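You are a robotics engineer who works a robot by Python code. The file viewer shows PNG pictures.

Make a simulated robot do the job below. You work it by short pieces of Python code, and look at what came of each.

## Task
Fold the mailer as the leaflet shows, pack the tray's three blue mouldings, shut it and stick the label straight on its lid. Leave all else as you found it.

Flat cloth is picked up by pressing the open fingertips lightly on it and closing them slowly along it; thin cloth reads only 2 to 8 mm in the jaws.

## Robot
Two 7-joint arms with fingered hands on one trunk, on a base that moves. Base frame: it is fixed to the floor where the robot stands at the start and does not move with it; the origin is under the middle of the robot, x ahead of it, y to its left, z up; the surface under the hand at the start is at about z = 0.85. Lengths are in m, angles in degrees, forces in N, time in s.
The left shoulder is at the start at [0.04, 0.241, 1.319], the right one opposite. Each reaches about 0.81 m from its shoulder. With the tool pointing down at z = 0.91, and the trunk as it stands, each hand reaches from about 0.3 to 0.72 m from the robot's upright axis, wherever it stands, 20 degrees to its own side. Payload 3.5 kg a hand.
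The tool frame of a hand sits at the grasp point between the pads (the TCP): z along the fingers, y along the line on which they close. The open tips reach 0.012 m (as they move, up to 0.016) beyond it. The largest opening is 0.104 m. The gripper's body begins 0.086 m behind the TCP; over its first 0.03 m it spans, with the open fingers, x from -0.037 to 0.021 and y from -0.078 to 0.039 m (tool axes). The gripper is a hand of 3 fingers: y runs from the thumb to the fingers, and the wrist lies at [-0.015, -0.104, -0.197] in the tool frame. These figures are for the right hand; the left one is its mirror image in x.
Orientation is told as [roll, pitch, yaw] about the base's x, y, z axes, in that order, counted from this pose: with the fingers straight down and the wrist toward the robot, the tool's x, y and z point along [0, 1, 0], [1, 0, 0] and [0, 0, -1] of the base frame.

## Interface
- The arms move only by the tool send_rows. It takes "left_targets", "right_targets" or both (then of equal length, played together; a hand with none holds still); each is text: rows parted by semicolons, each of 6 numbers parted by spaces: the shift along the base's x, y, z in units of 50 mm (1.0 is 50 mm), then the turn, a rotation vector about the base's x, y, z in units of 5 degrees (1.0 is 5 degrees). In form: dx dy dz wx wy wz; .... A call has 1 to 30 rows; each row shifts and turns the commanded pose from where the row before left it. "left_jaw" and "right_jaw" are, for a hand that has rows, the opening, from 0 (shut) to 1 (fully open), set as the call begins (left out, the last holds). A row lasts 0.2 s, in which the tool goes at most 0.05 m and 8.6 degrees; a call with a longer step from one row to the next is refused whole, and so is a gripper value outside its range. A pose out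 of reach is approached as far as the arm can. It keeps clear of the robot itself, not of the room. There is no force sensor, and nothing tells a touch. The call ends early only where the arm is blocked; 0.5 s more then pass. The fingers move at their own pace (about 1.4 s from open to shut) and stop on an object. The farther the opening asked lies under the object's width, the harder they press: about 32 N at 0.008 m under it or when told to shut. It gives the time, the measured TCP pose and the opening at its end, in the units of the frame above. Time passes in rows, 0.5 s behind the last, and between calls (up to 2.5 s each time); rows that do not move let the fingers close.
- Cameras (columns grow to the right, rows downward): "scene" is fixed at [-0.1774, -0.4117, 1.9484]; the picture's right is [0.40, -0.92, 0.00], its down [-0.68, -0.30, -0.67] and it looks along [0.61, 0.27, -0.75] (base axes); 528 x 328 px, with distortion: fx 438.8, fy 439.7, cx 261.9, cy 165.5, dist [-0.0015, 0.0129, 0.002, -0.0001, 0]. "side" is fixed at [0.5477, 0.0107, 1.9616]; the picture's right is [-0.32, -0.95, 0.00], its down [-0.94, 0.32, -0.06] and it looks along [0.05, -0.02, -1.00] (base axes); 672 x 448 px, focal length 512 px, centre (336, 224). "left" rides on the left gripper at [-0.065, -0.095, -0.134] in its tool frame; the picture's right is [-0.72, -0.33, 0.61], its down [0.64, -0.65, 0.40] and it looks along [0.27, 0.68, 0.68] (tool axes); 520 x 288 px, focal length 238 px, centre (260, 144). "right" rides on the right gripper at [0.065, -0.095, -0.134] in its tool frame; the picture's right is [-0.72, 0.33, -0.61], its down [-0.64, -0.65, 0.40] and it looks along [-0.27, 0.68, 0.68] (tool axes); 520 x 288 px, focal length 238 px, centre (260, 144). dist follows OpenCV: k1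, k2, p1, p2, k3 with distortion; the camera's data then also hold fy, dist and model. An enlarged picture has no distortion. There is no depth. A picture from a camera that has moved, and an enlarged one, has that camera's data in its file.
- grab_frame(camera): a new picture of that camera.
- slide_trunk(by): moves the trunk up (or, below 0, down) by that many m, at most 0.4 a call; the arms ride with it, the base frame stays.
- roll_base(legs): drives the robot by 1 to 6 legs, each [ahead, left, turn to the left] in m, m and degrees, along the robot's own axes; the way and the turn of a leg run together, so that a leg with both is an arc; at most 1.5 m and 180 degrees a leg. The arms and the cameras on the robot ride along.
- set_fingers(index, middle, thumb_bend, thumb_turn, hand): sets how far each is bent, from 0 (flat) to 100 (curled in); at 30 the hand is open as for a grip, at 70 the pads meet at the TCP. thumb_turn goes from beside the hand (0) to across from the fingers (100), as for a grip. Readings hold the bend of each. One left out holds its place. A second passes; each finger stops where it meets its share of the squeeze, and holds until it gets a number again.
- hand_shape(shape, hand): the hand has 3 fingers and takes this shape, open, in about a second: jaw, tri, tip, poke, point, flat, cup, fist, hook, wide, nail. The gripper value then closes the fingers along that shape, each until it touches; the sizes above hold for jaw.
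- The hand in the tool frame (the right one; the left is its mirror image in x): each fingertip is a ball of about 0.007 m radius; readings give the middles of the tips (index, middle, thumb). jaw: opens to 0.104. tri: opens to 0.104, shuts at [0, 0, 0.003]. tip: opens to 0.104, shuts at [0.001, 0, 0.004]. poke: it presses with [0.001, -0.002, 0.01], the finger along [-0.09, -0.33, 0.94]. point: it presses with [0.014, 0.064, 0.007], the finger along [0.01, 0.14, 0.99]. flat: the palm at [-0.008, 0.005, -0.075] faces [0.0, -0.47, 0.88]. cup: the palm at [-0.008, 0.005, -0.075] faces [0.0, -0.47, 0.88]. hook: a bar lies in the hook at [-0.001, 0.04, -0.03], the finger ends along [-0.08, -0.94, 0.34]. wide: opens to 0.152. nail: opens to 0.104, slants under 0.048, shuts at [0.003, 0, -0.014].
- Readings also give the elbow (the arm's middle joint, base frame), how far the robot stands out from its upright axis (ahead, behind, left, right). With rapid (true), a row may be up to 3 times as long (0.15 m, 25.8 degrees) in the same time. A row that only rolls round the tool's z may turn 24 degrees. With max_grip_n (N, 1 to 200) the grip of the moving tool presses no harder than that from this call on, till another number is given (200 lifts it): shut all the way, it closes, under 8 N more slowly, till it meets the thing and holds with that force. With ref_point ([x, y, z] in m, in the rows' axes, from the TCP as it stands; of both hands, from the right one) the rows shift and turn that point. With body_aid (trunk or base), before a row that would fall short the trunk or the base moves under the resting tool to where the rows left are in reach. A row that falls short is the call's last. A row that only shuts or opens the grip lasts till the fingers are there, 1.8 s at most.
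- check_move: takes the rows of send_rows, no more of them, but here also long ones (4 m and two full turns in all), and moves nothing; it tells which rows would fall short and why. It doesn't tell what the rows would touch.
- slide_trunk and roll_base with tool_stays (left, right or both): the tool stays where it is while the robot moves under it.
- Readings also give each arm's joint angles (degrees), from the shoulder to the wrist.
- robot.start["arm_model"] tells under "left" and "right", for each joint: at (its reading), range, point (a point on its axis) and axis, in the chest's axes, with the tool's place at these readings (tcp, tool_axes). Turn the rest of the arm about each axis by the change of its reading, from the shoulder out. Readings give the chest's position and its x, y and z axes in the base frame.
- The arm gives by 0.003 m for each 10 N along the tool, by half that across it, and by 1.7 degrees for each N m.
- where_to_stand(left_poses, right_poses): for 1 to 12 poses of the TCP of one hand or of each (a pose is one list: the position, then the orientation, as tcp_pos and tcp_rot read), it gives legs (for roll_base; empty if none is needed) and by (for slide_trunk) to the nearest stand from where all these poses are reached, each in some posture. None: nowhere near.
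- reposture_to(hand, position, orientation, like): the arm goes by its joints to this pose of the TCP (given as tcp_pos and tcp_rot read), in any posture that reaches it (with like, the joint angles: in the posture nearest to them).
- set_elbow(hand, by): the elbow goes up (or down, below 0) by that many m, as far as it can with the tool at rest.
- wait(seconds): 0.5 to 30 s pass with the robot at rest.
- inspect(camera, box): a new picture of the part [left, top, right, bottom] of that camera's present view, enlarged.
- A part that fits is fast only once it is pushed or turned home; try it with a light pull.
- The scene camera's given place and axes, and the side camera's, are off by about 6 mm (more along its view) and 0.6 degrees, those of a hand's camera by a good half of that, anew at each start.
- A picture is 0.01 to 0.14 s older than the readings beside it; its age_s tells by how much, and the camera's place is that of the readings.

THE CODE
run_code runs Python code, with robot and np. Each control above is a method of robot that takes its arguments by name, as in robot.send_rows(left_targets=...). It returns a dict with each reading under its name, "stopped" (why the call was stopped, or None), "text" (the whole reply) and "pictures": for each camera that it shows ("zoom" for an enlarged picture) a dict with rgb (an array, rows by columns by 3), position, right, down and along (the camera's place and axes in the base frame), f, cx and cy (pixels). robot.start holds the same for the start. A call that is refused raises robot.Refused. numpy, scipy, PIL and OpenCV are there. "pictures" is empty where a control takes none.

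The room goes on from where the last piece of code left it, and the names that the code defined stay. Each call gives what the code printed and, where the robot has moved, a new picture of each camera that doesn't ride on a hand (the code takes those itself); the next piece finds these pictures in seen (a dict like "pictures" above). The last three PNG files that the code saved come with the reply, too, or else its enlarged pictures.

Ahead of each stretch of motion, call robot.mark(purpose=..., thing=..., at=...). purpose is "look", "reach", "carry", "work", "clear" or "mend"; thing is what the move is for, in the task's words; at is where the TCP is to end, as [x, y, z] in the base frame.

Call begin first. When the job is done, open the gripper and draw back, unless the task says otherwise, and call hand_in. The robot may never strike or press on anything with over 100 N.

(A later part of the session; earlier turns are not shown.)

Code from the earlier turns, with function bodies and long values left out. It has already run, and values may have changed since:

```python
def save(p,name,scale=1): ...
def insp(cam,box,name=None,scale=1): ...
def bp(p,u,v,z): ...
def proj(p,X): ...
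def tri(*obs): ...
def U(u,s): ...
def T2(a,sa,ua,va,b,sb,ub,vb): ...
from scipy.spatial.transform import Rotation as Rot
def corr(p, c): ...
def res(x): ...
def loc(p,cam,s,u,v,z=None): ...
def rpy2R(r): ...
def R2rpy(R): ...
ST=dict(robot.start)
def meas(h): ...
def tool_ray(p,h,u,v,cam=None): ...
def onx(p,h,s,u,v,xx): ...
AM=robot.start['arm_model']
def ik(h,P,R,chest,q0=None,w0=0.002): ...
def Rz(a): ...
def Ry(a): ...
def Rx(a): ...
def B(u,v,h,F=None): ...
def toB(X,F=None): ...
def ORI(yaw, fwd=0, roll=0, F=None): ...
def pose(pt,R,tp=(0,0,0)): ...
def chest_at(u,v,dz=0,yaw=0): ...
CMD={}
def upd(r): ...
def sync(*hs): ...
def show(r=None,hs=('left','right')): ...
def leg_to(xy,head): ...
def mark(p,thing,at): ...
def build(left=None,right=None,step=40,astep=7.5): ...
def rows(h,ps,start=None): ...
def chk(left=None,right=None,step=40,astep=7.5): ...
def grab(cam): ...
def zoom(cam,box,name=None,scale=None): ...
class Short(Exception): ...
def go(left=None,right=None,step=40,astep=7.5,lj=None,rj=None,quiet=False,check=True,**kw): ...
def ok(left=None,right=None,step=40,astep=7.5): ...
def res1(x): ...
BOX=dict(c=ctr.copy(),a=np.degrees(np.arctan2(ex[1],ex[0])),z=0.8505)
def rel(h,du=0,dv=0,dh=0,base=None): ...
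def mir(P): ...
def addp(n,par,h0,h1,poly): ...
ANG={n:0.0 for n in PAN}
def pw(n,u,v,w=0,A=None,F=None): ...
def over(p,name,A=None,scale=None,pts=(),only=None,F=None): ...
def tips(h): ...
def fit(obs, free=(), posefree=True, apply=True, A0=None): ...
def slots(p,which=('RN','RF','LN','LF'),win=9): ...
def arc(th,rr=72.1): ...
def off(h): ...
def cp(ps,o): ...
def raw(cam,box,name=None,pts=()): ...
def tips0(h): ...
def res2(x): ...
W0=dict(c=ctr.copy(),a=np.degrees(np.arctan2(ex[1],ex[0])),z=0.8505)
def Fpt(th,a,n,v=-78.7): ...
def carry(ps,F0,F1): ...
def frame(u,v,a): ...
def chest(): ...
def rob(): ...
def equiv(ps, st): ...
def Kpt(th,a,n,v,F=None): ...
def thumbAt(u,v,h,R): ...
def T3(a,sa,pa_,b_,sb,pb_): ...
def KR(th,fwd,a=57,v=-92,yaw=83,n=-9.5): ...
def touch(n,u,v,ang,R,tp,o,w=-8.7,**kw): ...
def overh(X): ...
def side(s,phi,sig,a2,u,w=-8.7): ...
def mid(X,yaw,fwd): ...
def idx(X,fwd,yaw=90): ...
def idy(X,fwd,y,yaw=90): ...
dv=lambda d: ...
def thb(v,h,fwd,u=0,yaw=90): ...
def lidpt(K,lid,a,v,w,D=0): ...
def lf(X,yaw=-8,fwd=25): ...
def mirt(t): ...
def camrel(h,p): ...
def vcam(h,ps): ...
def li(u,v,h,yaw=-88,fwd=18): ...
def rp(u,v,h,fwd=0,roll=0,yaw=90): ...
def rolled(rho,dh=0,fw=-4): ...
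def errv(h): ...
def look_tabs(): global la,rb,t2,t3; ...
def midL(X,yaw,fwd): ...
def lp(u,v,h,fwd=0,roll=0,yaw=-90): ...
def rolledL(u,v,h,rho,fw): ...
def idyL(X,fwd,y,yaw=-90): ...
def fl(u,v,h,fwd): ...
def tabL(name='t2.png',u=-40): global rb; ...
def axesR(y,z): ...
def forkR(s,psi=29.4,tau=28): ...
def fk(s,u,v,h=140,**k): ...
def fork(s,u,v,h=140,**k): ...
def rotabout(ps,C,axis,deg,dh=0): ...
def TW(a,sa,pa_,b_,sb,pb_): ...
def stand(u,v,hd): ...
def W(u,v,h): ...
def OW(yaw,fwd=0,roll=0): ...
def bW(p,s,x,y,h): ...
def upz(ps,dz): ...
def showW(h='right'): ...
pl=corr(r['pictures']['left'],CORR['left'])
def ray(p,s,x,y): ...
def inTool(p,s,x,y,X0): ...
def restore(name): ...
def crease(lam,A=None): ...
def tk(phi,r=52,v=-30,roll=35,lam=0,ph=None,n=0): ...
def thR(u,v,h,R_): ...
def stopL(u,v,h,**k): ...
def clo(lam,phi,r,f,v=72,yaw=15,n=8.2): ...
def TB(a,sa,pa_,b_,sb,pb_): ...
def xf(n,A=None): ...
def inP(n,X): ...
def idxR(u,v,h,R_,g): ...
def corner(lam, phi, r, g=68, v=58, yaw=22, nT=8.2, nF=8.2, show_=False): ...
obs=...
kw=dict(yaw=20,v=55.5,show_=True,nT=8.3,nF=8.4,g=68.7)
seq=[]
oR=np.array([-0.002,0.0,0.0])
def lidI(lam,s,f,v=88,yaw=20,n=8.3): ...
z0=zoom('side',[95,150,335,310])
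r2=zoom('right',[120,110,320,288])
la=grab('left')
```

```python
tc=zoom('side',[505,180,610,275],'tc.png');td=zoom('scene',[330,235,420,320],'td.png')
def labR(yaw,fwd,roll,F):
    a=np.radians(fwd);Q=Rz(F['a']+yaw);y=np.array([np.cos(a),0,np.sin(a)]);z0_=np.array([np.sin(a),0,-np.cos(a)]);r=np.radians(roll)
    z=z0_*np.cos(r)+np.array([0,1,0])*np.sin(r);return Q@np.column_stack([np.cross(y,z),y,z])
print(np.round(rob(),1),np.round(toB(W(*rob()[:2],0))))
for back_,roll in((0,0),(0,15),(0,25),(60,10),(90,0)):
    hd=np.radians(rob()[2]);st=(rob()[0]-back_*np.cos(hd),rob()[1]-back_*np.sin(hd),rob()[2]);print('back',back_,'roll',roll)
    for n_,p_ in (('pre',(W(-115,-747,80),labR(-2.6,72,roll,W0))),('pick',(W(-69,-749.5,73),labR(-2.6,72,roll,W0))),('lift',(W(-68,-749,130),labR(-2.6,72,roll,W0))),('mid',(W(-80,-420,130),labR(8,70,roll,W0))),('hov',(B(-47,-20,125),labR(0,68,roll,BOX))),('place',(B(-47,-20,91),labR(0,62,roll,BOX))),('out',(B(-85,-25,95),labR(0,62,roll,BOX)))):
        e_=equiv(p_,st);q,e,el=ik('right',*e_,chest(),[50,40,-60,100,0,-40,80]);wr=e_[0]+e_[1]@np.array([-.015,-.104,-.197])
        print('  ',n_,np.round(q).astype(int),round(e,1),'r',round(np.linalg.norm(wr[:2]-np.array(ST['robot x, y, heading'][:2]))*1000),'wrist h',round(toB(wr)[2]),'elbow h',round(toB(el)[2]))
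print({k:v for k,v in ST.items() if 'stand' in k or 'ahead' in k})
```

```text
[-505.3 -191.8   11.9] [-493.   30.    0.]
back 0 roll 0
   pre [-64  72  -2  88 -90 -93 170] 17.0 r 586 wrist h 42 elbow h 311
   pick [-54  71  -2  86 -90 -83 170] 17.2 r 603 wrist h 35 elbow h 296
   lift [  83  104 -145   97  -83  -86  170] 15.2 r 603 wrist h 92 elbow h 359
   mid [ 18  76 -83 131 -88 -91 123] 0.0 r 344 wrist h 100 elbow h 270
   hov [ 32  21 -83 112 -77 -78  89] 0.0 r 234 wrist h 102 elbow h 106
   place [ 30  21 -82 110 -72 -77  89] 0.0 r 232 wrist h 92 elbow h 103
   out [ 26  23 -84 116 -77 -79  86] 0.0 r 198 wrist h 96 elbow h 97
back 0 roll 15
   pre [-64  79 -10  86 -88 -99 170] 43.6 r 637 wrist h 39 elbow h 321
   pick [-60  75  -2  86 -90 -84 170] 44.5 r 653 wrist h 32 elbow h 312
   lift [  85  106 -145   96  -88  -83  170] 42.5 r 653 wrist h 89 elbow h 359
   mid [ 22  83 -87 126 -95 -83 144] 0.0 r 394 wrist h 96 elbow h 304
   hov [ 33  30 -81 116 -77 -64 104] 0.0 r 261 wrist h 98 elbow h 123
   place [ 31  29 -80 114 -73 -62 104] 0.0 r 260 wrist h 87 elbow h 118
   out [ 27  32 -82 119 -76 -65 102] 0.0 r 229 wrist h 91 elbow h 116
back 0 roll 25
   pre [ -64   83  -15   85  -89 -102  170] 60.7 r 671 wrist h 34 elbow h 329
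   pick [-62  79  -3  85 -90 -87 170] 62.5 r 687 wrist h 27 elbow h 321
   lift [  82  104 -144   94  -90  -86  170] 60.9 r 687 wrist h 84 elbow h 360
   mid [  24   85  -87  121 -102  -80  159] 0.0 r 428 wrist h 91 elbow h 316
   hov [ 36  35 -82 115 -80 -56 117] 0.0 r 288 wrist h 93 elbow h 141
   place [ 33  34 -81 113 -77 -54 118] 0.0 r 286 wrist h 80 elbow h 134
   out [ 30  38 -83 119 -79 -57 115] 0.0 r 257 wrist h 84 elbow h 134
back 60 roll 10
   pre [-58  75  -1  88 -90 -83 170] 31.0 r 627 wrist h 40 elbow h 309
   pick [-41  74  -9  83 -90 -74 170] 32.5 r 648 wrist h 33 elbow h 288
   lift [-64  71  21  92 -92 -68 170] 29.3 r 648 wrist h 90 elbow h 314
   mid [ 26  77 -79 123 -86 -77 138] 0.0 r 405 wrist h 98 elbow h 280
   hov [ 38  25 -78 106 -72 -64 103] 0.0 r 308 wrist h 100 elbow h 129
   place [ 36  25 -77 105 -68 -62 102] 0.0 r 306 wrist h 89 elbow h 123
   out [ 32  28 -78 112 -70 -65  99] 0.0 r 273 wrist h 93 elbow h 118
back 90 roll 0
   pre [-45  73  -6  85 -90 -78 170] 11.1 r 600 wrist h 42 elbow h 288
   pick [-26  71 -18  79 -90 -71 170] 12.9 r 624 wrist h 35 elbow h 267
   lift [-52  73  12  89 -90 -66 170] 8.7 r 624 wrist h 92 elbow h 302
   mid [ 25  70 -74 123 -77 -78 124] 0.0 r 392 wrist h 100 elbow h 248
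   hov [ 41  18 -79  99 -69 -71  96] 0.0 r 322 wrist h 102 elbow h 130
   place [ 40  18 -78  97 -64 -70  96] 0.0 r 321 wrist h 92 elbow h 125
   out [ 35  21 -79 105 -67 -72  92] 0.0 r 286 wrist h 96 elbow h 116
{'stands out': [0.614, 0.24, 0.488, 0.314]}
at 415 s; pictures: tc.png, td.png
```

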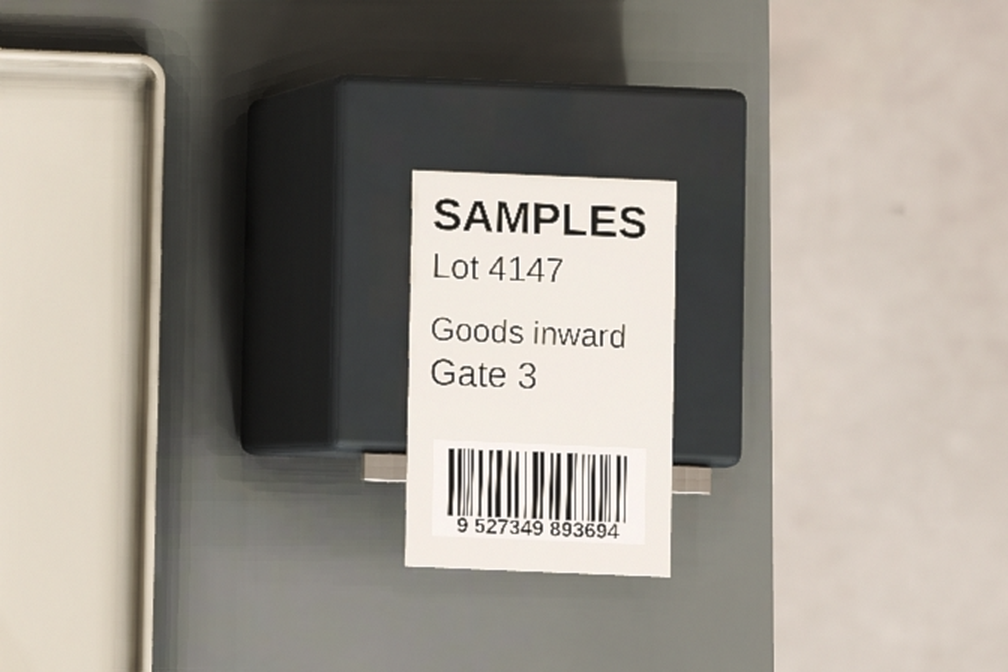

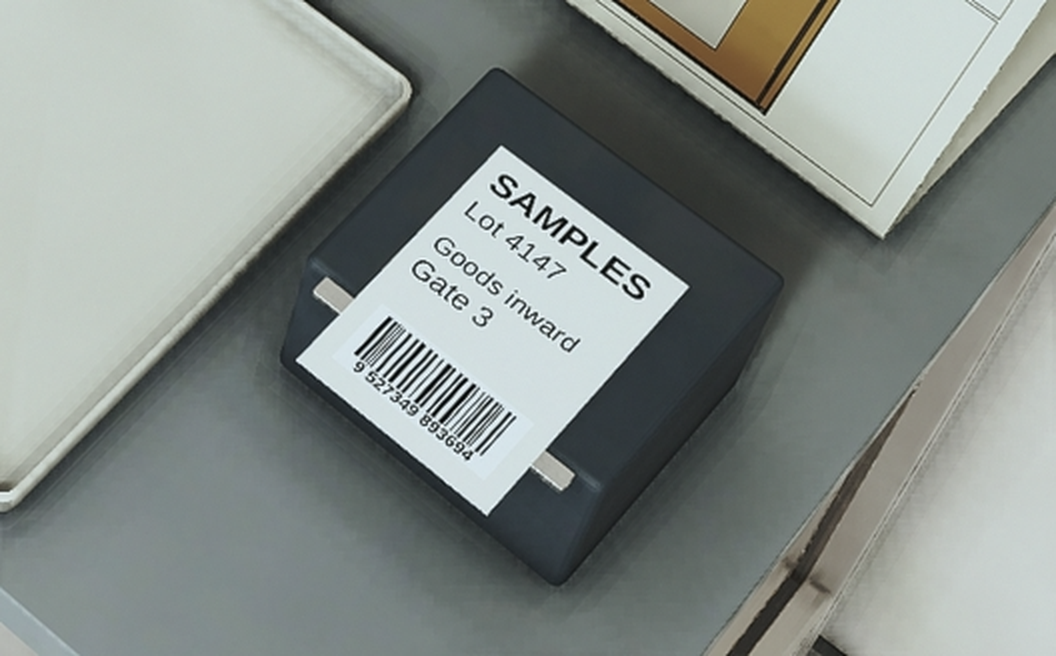

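```python
import itertools,time
rg={h:np.array(AM[h]['range']) for h in AM}
def tests_for(roll,fp=70):
    Rr=[('pre',(W(-115,-747,82),labR(-2.6,fp,roll,W0))),('pick',(W(-69,-749.5,73),labR(-2.6,fp,roll,W0))),('lift',(W(-66,-749,130),labR(-2.6,fp,roll,W0))),('mid',(W(-70,-430,130),labR(8,68,roll,W0))),('hov',(B(-47,-20,125),labR(0,66,roll,BOX))),('place',(B(-47,-20,91),labR(0,60,roll,BOX))),('out',(B(-85,-25,97),labR(0,60,roll,BOX)))]
    Ll=[('far',(B(45,-20,85),ORI(-70,15))),('near',(B(-45,-45,85),ORI(-60,15)))]
    return Rr,Ll
def score(st,roll,fp=70,pr_=False):
    Rr,Ll=tests_for(roll,fp);out=[]
    for h,L_,q in(('right',Rr,[35,40,-60,100,-60,-60,120]),('left',Ll,[50,30,-60,105,40,-60,20])):
        for n_,p_ in L_:
            e_=equiv(p_,st);q,e,el=ik(h,*e_,chest(),q);wr=e_[0]+e_[1]@np.array([-.015,-.104,-.197])
            r=np.linalg.norm(wr[:2]-np.array(ST['robot x, y, heading'][:2]))*1000
            m=min(np.min(q-rg[h][:,0]),np.min(rg[h][:,1]-q),q[3]-25)
            out.append(min(m-3*e,(r-240)/1.5))
            if pr_: print('  ',h,n_,np.round(q).astype(int),round(e,1),'r',round(r),'elbow h',round(toB(el)[2]))
    return min(out)
t0=time.time();res_=[]
for u_,v_,hd_ in itertools.product((-560,-620),(-280,-350,-420),(-15,0,12)):
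    res_.append((round(score((u_,v_,hd_),0),1),u_,v_,hd_))
print(sorted(res_,reverse=True),time.time()-t0)
b_=sorted(res_,reverse=True)[0];score(b_[1:],0,pr_=True)
```

```text
[(14.5, -560, -350, 12), (9.8, -560, -280, 0), (7.5, -620, -280, 0), (5.4, -560, -280, 12), (4.4, -620, -280, 12), (3.0, -560, -280, -15), (2.0, -560, -350, 0), (-18.6, -620, -350, 12), (-18.7, -560, -420, 12), (-21.4, -620, -350, 0), (-36.3, -620, -280, -15), (-109.4, -560, -420, 0), (-109.7, -560, -350, -15), (-141.0, -620, -420, 0), (-144.1, -620, -420, 12), (-166.1, -620, -350, -15), (-254.2, -560, -420, -15), (-318.2, -620, -420, -15)] 70.5816216468811
   right pre [  9  83 -79 109 -80 -99 151] 0.0 r 460 elbow h 306
   right pick [ 14  80 -76 103 -78 -91 153] 0.0 r 486 elbow h 291
   right lift [ 15  90 -75 114 -75 -90 150] 0.0 r 487 elbow h 342
   right mid [ 31  47 -79 124 -73 -83 100] 0.0 r 300 elbow h 167
   right hov [ 44  -8 -81  74 -68 -73  95] 0.0 r 331 elbow h 137
   right place [ 42  -9 -80  72 -65 -72  94] 0.0 r 331 elbow h 132
   right out [ 39  -5 -82  82 -66 -76  89] 0.0 r 293 elbow h 119
   left far [ 60  23 -35  60  82 -67 -54] 0.0 r 613 elbow h 218
   left near [ 41  30 -31  99  62 -63 -21] 0.0 r 494 elbow h 161
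at 415 s; pictures: none, as the robot has not moved
```

```python
for st in((-555,-335,14),(-550,-345,18)): print(st,round(score(st,0),1))
mark('clear','mailer lid',rel('right',-4,-8,45)[0])
go([rel('left',4,5,1),rel('left',6,22,45)],[rel('right',0,0,8),rel('right',-4,-8,45)],step=[8,25],check=False)
z0=zoom('side',[115,160,325,310],'z0.png')
r2=grab('right');save(r2,'r.png',2)
la=grab('left');save(la,'l.png',2)
```

```text
(-555, -335, 14) 11.5
(-550, -345, 18) 4.0
left tcp [ 56.3 132.3 105. ] gap 0.062  err(meas-cmd) [-0.7 -0.3  1.2] mm 0.3 deg q [ 52  43 -46  78 109 -56   1]
    tips [[85.8, 107.1, 106.8], [90.8, 116.3, 93.9], [21.0, 149.5, 102.6]] [46.0, 46.0, 46.0, 100.0]
right tcp [-53.4  59.6 127.6] gap 0.0793  err(meas-cmd) [ 0.7 -0.5 -0.6] mm 0.3 deg q [  98   10 -100  110   50  -72   84]
    tips [[-16.9, 79.4, 125.2], [-11.1, 63.2, 125.4], [-102.7, 39.7, 124.0]] [44.0, 44.0, 37.0, 99.0]
at 416 s; pictures: scene, side, z0.png, r.png, l.png
```

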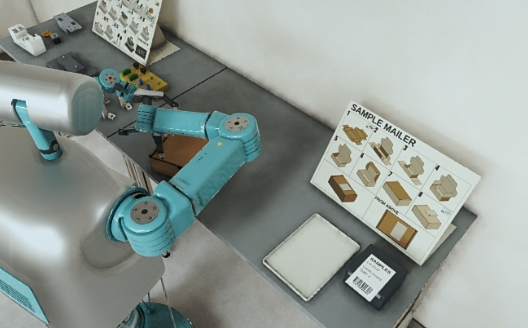

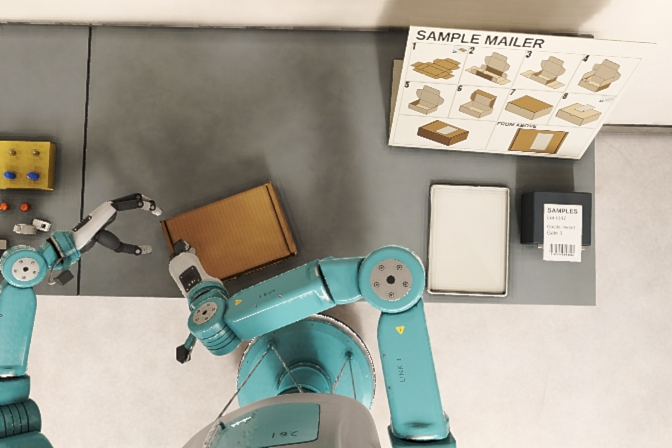

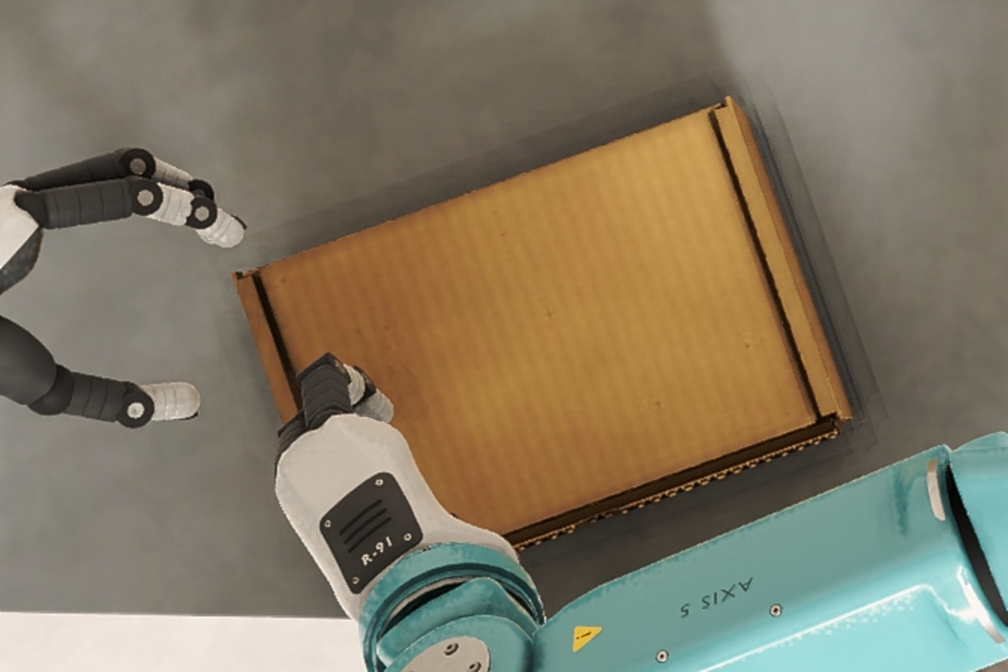

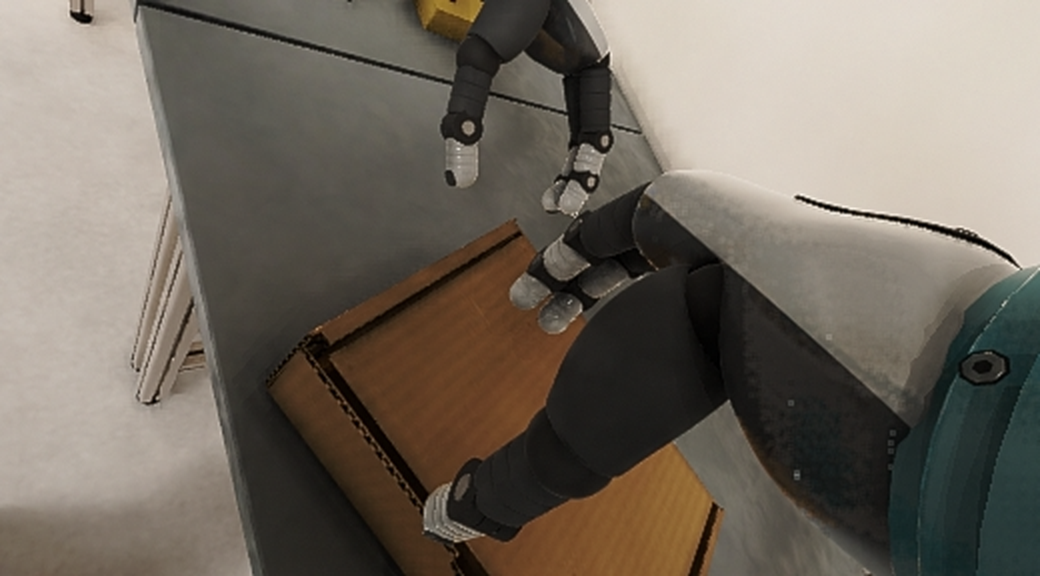

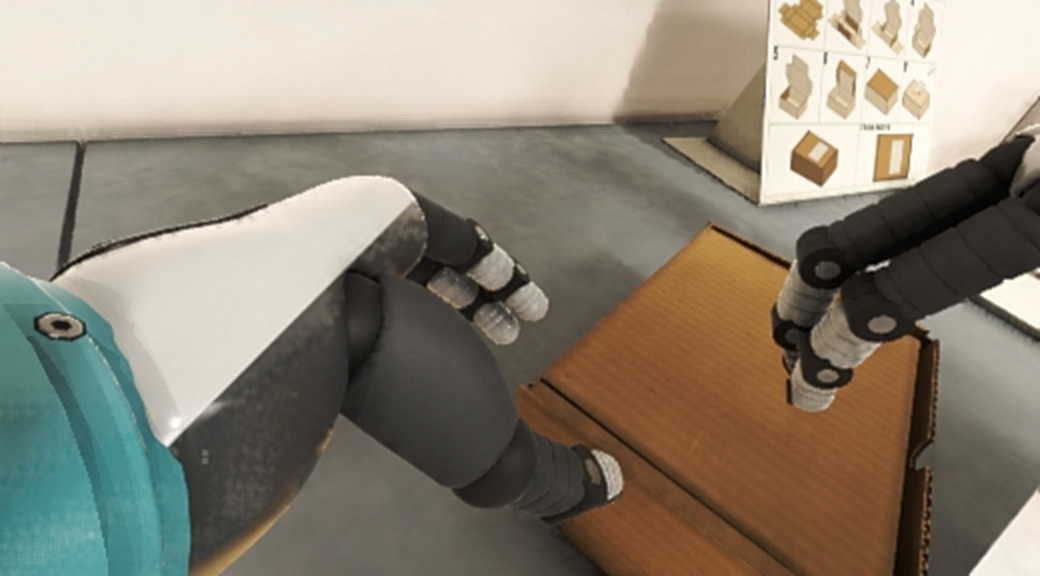

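```python
obs=[(z0,1.5,233,274,'OL',77.5,190.8,-.6),(z0,1.5,729,97,'OR',77.5,-190.8,-.6),(z0,1.5,258,272,'lid',149,106.8,-1),(z0,1.5,708,112,'lid',149,-106.8,-1),(z0,1.5,816,418,'lid',298,-106.8,-1),(z0,1.5,837,432,'F',-148.6,-114.7,0),(z0,1.5,838,421,'OR',-77.5,-190.8,0),(z0,1.5,852,417,'OR',-77.5,-117.6,-1),
(r2,2,307,335,'OL',-77.5,190.8,0),(r2,2,303,349,'F',-148.6,114.7,0),(r2,2,329,359,'lid',298,106.8,-1),(r2,2,513,220,'OL',77.5,190.8,0),(r2,2,266,384,'OL',-77.5,117.6,0),(r2,2,713,507,'lid',149,-106.8,-1),
(la,2,519,388,'OL',77.5,190.8,0),(la,2,707,227,'lid',149,-106.8,-1),(la,2,922,339,'lid',298,-106.8,-1),(la,2,937,341,'F',-148.6,-114.7,0),(la,2,932,440,'F',-148.6,-11,0),(la,2,929,470,'F',-148.6,11,0)]
fit(obs,('lid','F','K','OL','OR'))
print('crease',np.round(pl('lid',298,0),1),'hinge',np.round(pl('lid',149,0),1),'F top',np.round(pl('F',-148.6,60,0),1))
ST_=(-560,-345,12)
Rpre=(W(-128,-746,118),labR(-2.6,70,0,W0));Lwait=(B(0,150,150),ORI(-70,15))
Rq=equiv(Rpre,ST_);Lq=equiv(Lwait,ST_);print(np.round(toB(Rq[0],W0)),np.round(toB(Lq[0],W0)))
def mixp(a,b,t,dh=0): return (a[0]+(b[0]-a[0])*t+np.array([0,0,dh/1000]),Rot.from_rotvec(Rot.from_matrix(b[1]@a[1].T).as_rotvec()*t).as_matrix()@a[1])
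Rw=[(B(-35,-100,160),ORI(12,22)),(W(-55,-400,150),OW(8,50)),Rq]
Lw=[mixp(CMD['left'],Lq,0.5,15),Lq,None]
print(ok(Lw,Rw,48,8.5));q=ST['right_joint angles']
for p_ in Rw:
    q,e,el=ik('right',*p_,chest(),q);wr=p_[0]+p_[1]@np.array([-.015,-.104,-.197]);print(np.round(q),round(e,1),round(np.linalg.norm(wr[:2]-np.array(ST['robot x, y, heading'][:2]))*1000))
print(leg_to(W(ST_[0],ST_[1],0),ST_[2]+W0['a']),np.round(toB(np.array([0,0,0.]),W0)))
```

```text
pose [-27.9 -71.4] 19.48 {'lid': 89.0, 'F': 84.4, 'K': 92.1, 'OL': 88.6, 'OR': 90.0} res mm [-1.1  0.3 -0.7  0.7  1.1  0.3 -0.7  1.1  0.1  2.6  0.7  1.5  0.8 -0.2  0.7  1.1  1.2 -0.9 -0.1  0.7  0.8 -0.8  1.6 -1.  -0.3  1.2 -0.4 -3.7  0.6 -1.1  1.2 -0.5 -0.9 -0.2 -0.1 -1.4 -0.2 -0.8  0.5
 -1.1]
crease [-75.2   0.   70.7] hinge [73.8  0.  73.7] F top [-83.5  60.   73. ]
[ -74. -594.  118.] [-22. 222. 150.]
['right hand would fall short: row 6, 7, 8, 9, 10, 11, 12, 13, 14 (row 6: joint 4 at its end (1 is at the shoulder); short by 0.034 m and 5.0 degrees; another posture of the arm reaches the last pose; with body_aid the robot looks f']
[  95.   44. -104.  135.   18.  -70.   89.] 0.0 351
[  69.   81. -124.  142.  -65.  -83.  120.] 15.6 347
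[  61.   91. -133.  117.  -80. -101.  150.] 0.0 457
[-0.08524832430725278, -0.1385952769248879, 0.1062288487727745] [-573. -472. -850.]
at 416 s; pictures: scene, side
```

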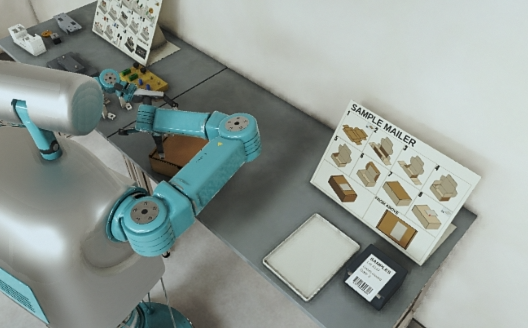

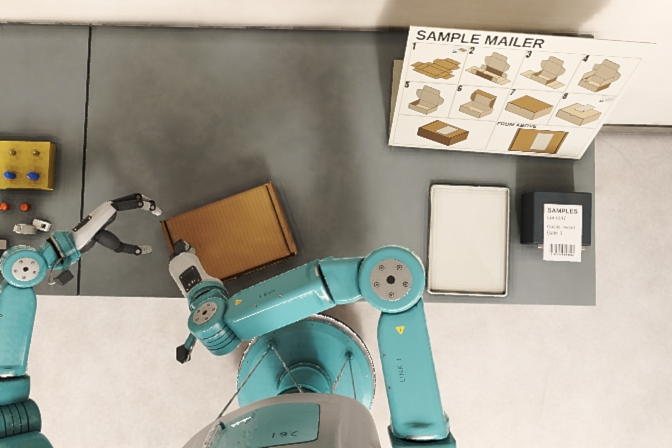

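```python
for Rw in ([(B(-5,-100,140),ORI(10,20)),(W(15,-400,125),OW(8,48)),(W(-15,-530,120),OW(0,63)),Rq],[(B(5,-100,135),ORI(10,20)),(W(40,-380,115),OW(10,45)),(W(10,-530,115),OW(2,63)),Rq]):
    print(ok([mixp(CMD['left'],Lq,0.5,15),Lq],Rw,48,8.5));q=ST['right_joint angles']
    for p_ in Rw:
        q,e,el=ik('right',*p_,chest(),q);wr=p_[0]+p_[1]@np.array([-.015,-.104,-.197]);print(np.round(q),round(e,1),round(np.linalg.norm(wr[:2]-np.array(ST['robot x, y, heading'][:2]))*1000),np.round(toB(el,W0)))
```

```text
['every row is in reach']
[  94.   41. -104.  127.   20.  -67.   89.] 0.0 376 [-118. -535.  351.]
[  78.   77. -119.  135.  -43.  -73.  117.] 0.0 399 [-253. -677.  325.]
[  69.   88. -127.  124.  -70.  -85.  140.] 0.0 443 [-309. -702.  337.]
[  62.   91. -134.  117.  -80. -101.  150.] 0.0 457 [-329. -708.  343.]
['every row is in reach']
[  94.   40. -104.  125.   20.  -65.   89.] 0.0 385 [-117. -531.  349.]
[  78.   73. -115.  130.  -37.  -68.  116.] 0.0 415 [-233. -665.  321.]
[  69.   86. -124.  119.  -70.  -81.  143.] 0.0 465 [-300. -699.  334.]
[  61.   91. -132.  117.  -80. -101.  150.] 0.0 457 [-329. -708.  343.]
at 416 s; pictures: scene, side
```

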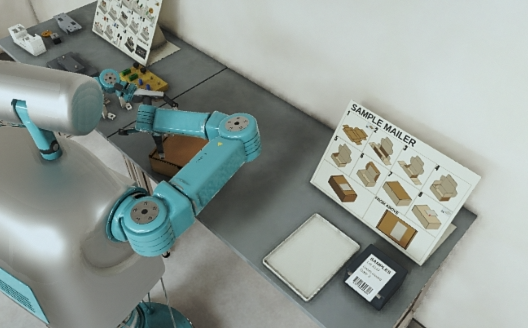

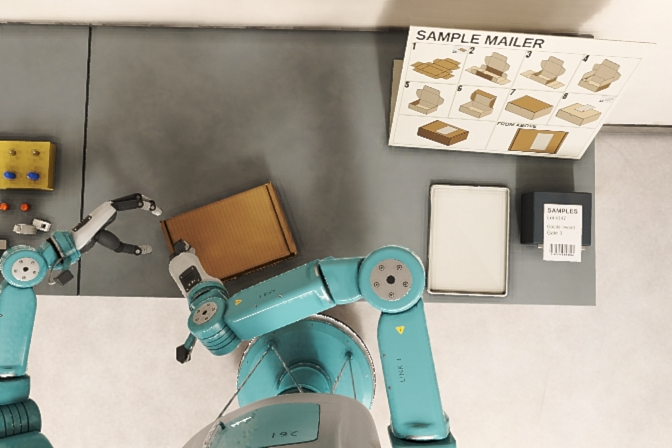

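```python
Rw=[(B(-5,-100,140),ORI(10,20)),(W(22,-395,122),OW(8,47)),(W(-12,-530,118),OW(1,63)),Rq]
Lwait=(B(-10,140,150),ORI(-60,5));Lq=equiv(Lwait,ST_)
mark('reach','label',W(-69,-749.5,73))
go([mixp(CMD['left'],Lq,0.6,15),Lq],Rw,step=48,astep=8.5,lj=0.35,rj=0.33)
r=upd(robot.roll_base(legs=[leg_to(W(ST_[0],ST_[1],0),ST_[2]+W0['a'])]));print(r['stopped'],np.round(rob(),1));sync();showW();show(None,['left'])
rb=grab('right');over(rb,'r.png',pts=[W(*c_,73.2) for c_ in((37.6,-716.2),(34,-792.2),(-79.7,-786.9),(-76.3,-711.2))]+tips('right'),only=['x'])
```

```text
left tcp [ 94.3 266.2 150.9] gap 0.0355  err(meas-cmd) [1.2 1.  0.9] mm 0.4 deg q [ 63  55 -46  87  92 -68 -32]
    tips [[101.3, 241.1, 148.7], [116.5, 249.4, 148.9], [81.7, 288.2, 145.6]] [56.0, 57.0, 57.0, 100.0]
right tcp [-218.3 -477.8  119.5] gap 0.0342  err(meas-cmd) [-0.8 -0.8  1.5] mm 0.2 deg q [  54   91 -125  117  -80 -101  150]
    tips [[-205.5, -476.0, 140.1], [-211.6, -492.5, 140.8], [-224.0, -475.5, 95.0]] [57.0, 57.0, 58.0, 100.0]
None [-562.9 -346.    11.7]
right W0 tcp [-131.3 -747.9  119. ] gap 0.0342 tips [[-120.0, -742.1, 139.7], [-120.3, -759.7, 140.3], [-137.3, -747.6, 94.5]] [57.0, 57.0, 58.0, 100.0] off [0. 0. 0.] q [  54.   90. -125.  117.  -80. -101.  150.]
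left tcp [-10.3 137.3 151.3] gap 0.0355  err(meas-cmd) [0. 0. 0.] mm 0.0 deg q [ 63  56 -46  88  92 -67 -32]
    tips [[-3.4, 112.2, 149.2], [11.9, 120.4, 149.4], [-22.7, 159.3, 145.9]] [56.0, 57.0, 57.0, 100.0]
at 422 s; pictures: scene, side, r.png
```

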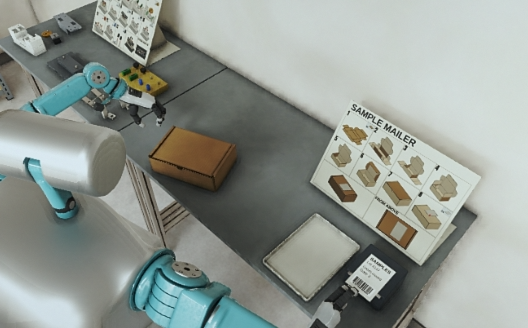

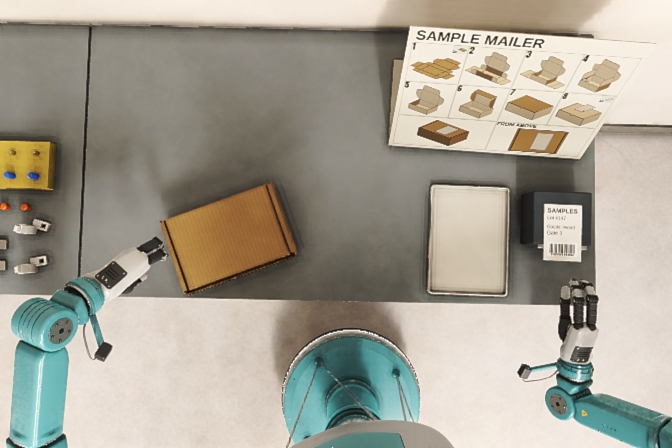

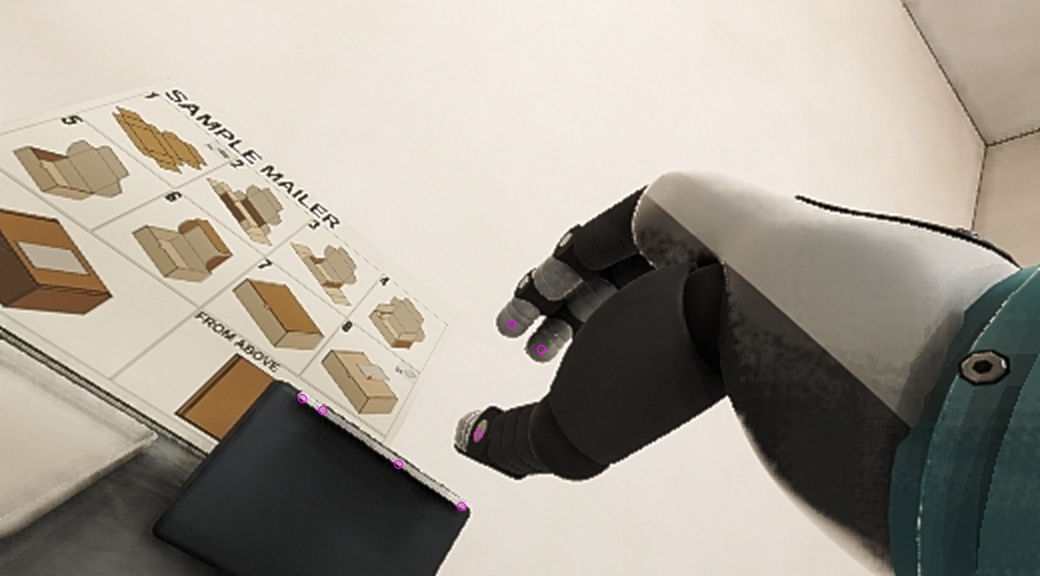

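```python
r1=zoom('right',[135,180,245,265]);over(r1,'r1.png',pts=[W(*c_,73.2) for c_ in((37.6,-716.2),(34,-792.2),(-79.7,-786.9),(-76.3,-711.2))],only=['x'])
s1=zoom('side',[565,78,640,128],'s1.png')
s2=zoom('side',[400,112,600,165],'s2.png')
```

```text
at 422 s; pictures: r1.png, s1.png, s2.png
```

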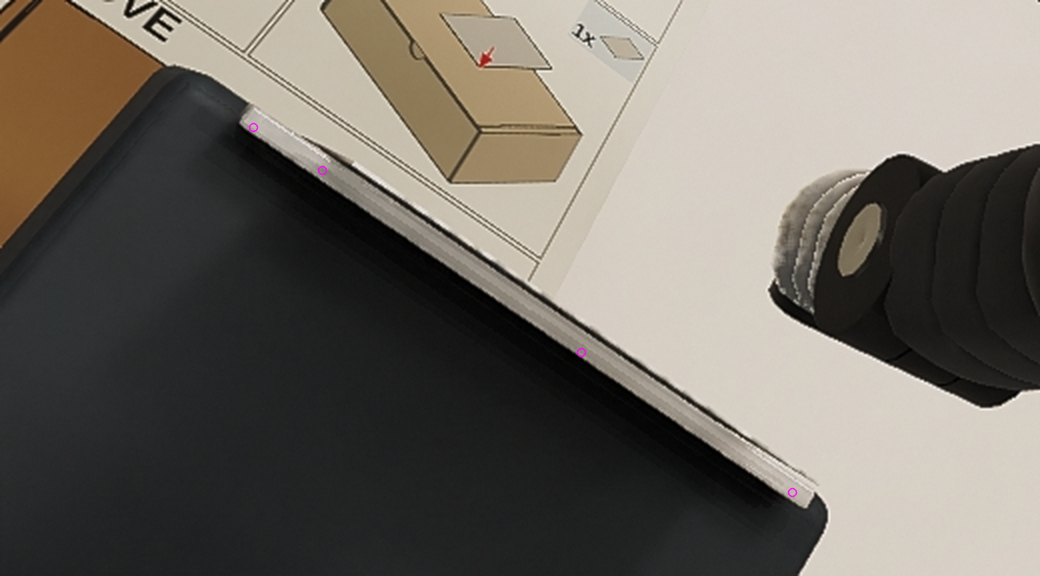

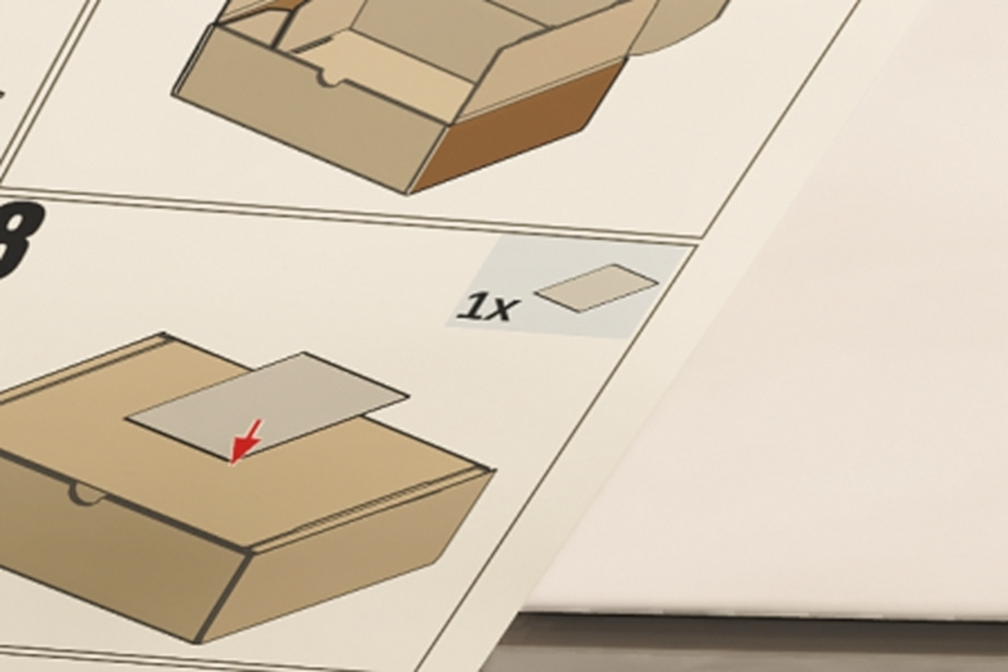

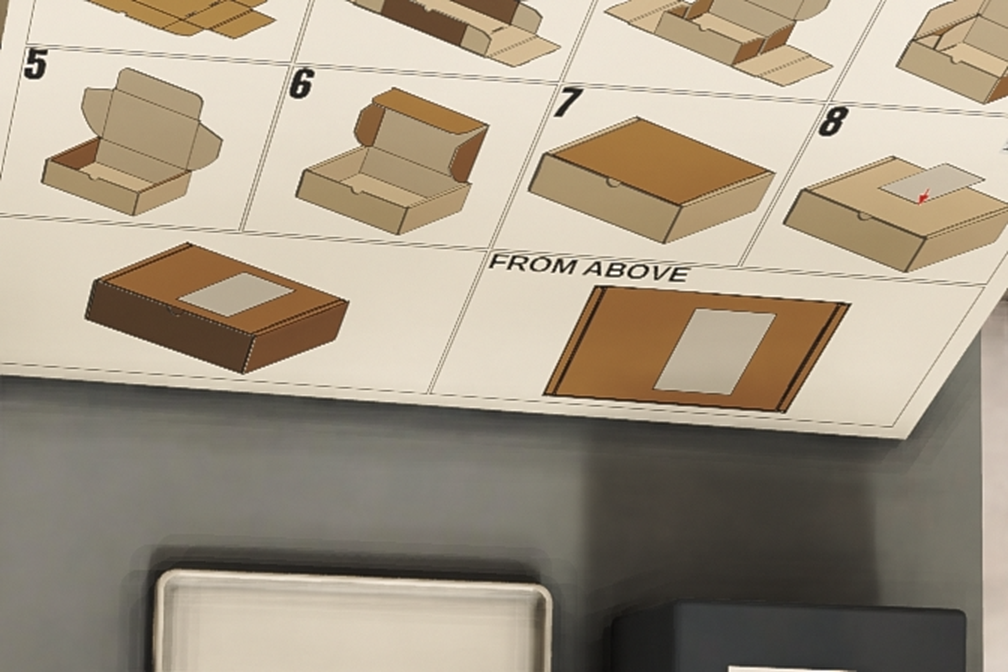

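```python
RL=labR(-2.6,70,0,W0)
GL=(W(-71,-751.5,75.7),RL)
go(None,[(W(-108,-750,84),RL),(W(-92,-750.5,76),RL)],step=[25,14],quiet=True);oR=off('right');print(oR*1000)
go(None,[cp(GL,oR)],step=10,quiet=True,check=False);showW()
LC_=[W(*c_,73.2) for c_ in((37.6,-716.2),(34,-792.2),(-79.7,-786.9),(-76.3,-711.2))]
r1=zoom('right',[170,135,330,275]);over(r1,'r1.png',pts=LC_+tips('right'),only=['x'])
s1=zoom('side',[520,215,610,290]);over(s1,'s1.png',pts=LC_+tips('right'),only=['x'])
```

```text
[-1.91782112  2.62781727 -0.3       ]
right W0 tcp [ -68.6 -754.3   76.8] gap 0.0342 tips [[-57.3, -748.5, 97.5], [-57.6, -766.1, 98.1], [-74.6, -754.0, 52.3]] [57.0, 57.0, 58.0, 100.0] off [-0.6 -0.8  0.8] q [  54.   80. -121.  102.  -72.  -98.  156.]
at 424 s; pictures: scene, side, r1.png, s1.png
```

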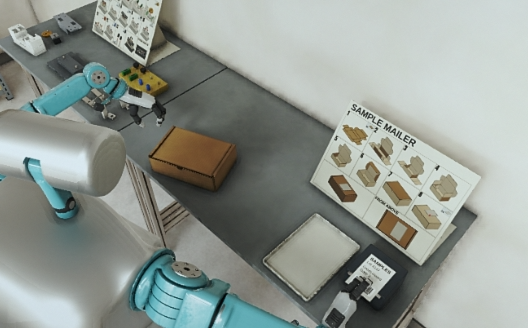

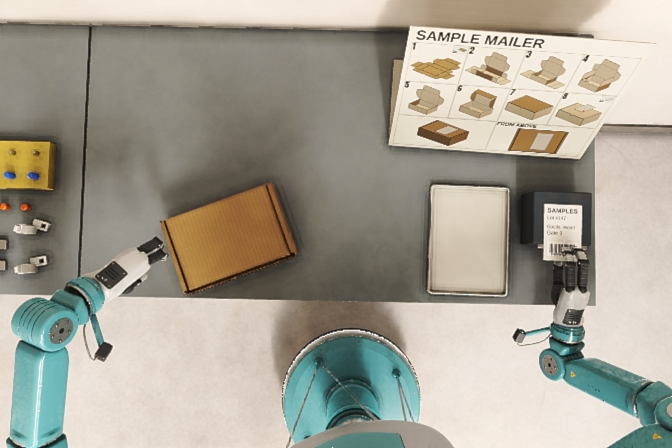

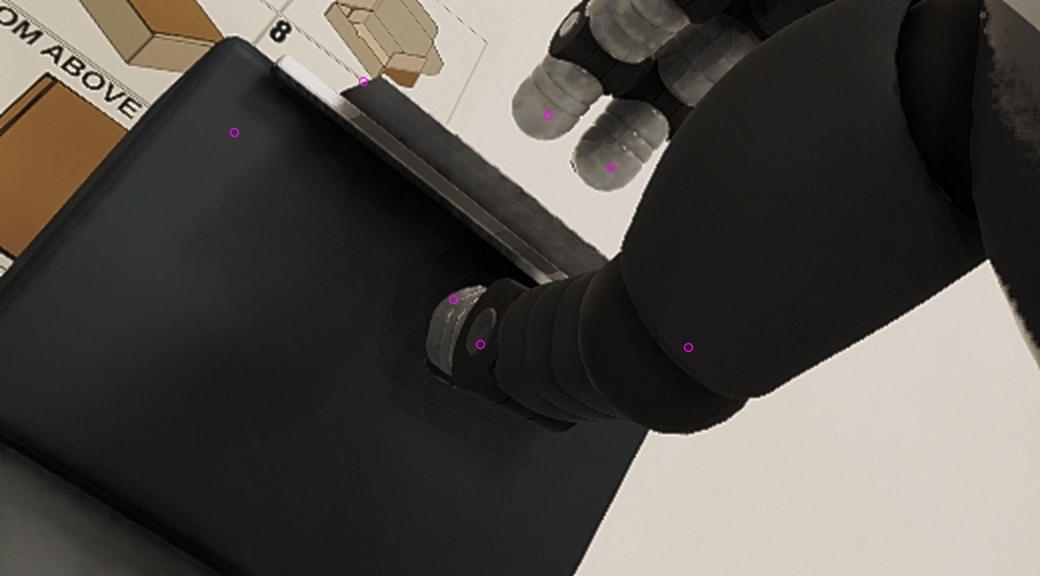

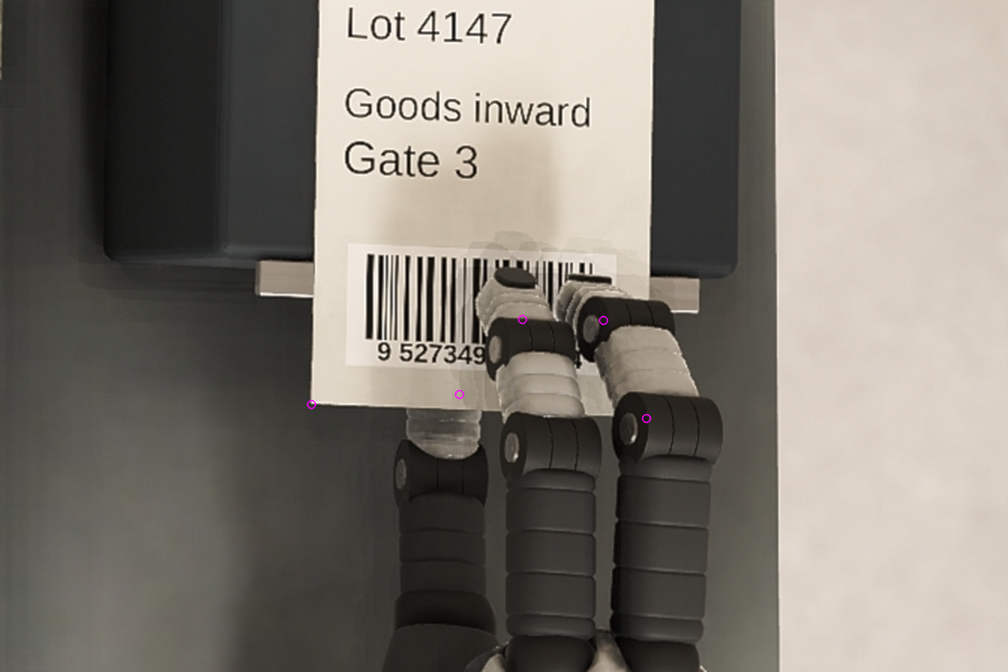

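```python
p_=(CMD['right'][0]+Rz(W0['a'])@np.array([-2.5,1.5,-0.8])/1000,CMD['right'][1])
go(None,[p_,None,None,None],rj=0,max_grip_n=18,quiet=True,check=False);showW()
r1=zoom('right',[170,135,330,275]);over(r1,'r1.png',pts=LC_+tips('right'),only=['x'])
s1=zoom('side',[510,190,615,285]);over(s1,'s1.png',pts=LC_+tips('right'),only=['x'])
td=zoom('scene',[325,235,415,325],'td.png')
```

```text
right W0 tcp [ -70.7 -752.    77.2] gap 0.0021 tips [[-63.1, -746.7, 85.9], [-63.6, -763.2, 83.4], [-70.8, -751.6, 68.1]] [67.0, 69.0, 71.0, 100.0] off [ 0.1 -0.1  2. ] q [  54.   80. -121.  102.  -72.  -98.  156.]
at 425 s; pictures: scene, side, r1.png, s1.png, td.png
```

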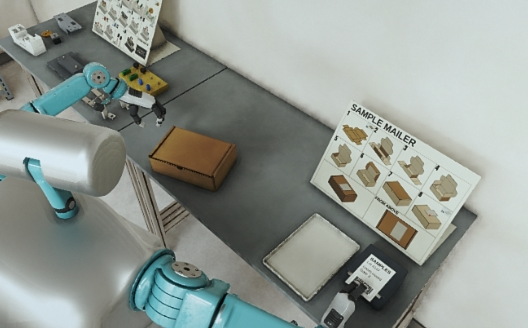

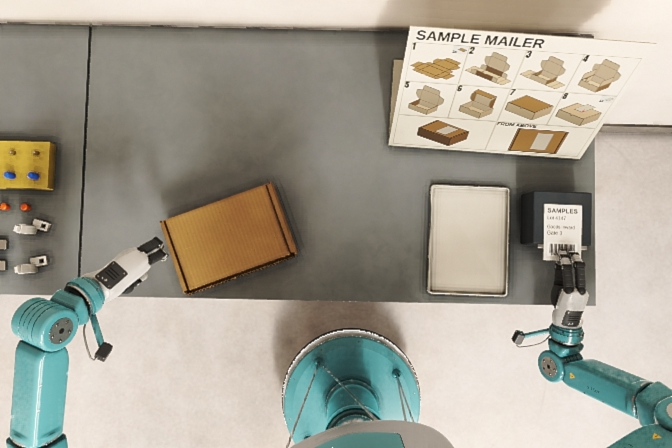

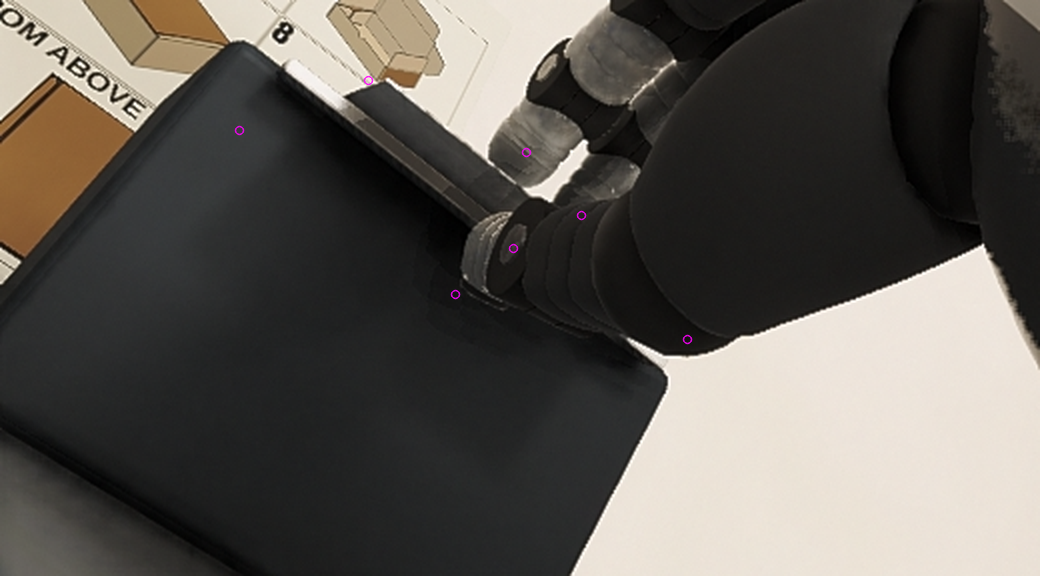

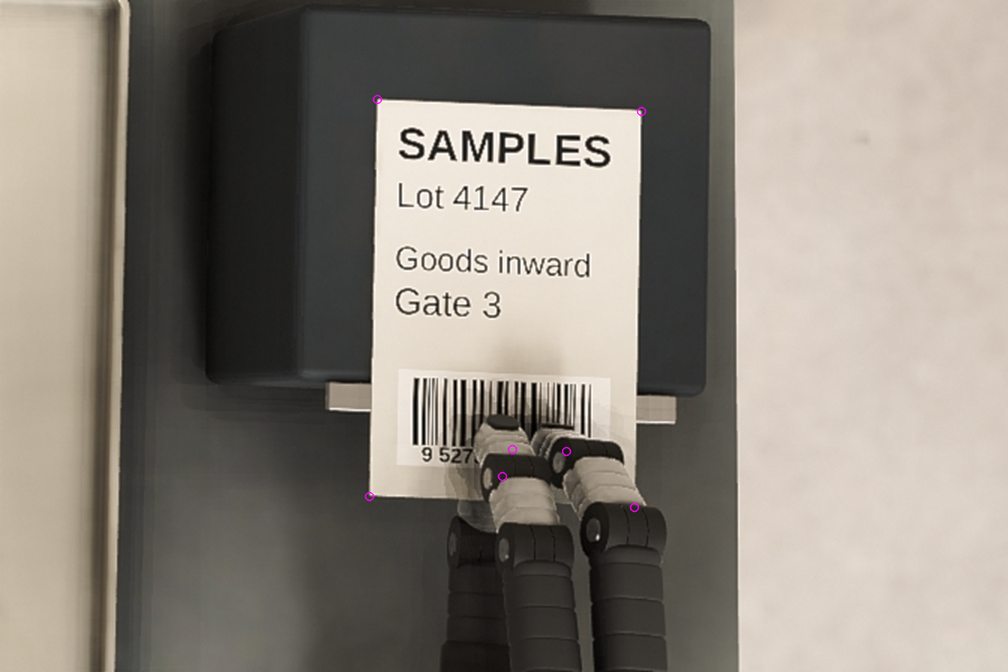

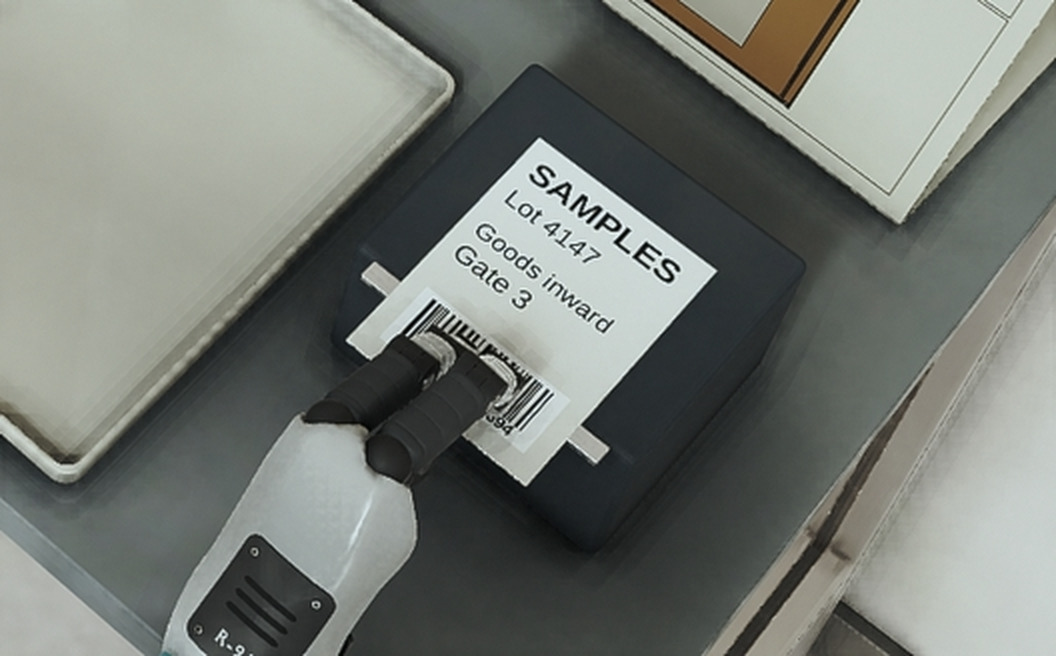

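```python
upd(robot.wait(seconds=0.5));showW()
r1=zoom('right',[170,135,330,275]);over(r1,'r1.png',pts=LC_+tips('right'),only=['x'])
s1=zoom('side',[510,190,615,285]);over(s1,'s1.png',pts=LC_+tips('right'),only=['x'])
```

```text
right W0 tcp [ -70.6 -752.    77.3] gap 0.0 tips [[-64.4, -745.9, 82.0], [-64.8, -763.6, 81.4], [-69.9, -751.9, 69.9]] [70.0, 70.0, 70.0, 100.0] off [ 0.2 -0.2  2.1] q [  54.   80. -121.  102.  -72.  -98.  156.]
at 426 s; pictures: scene, side, r1.png, s1.png
```

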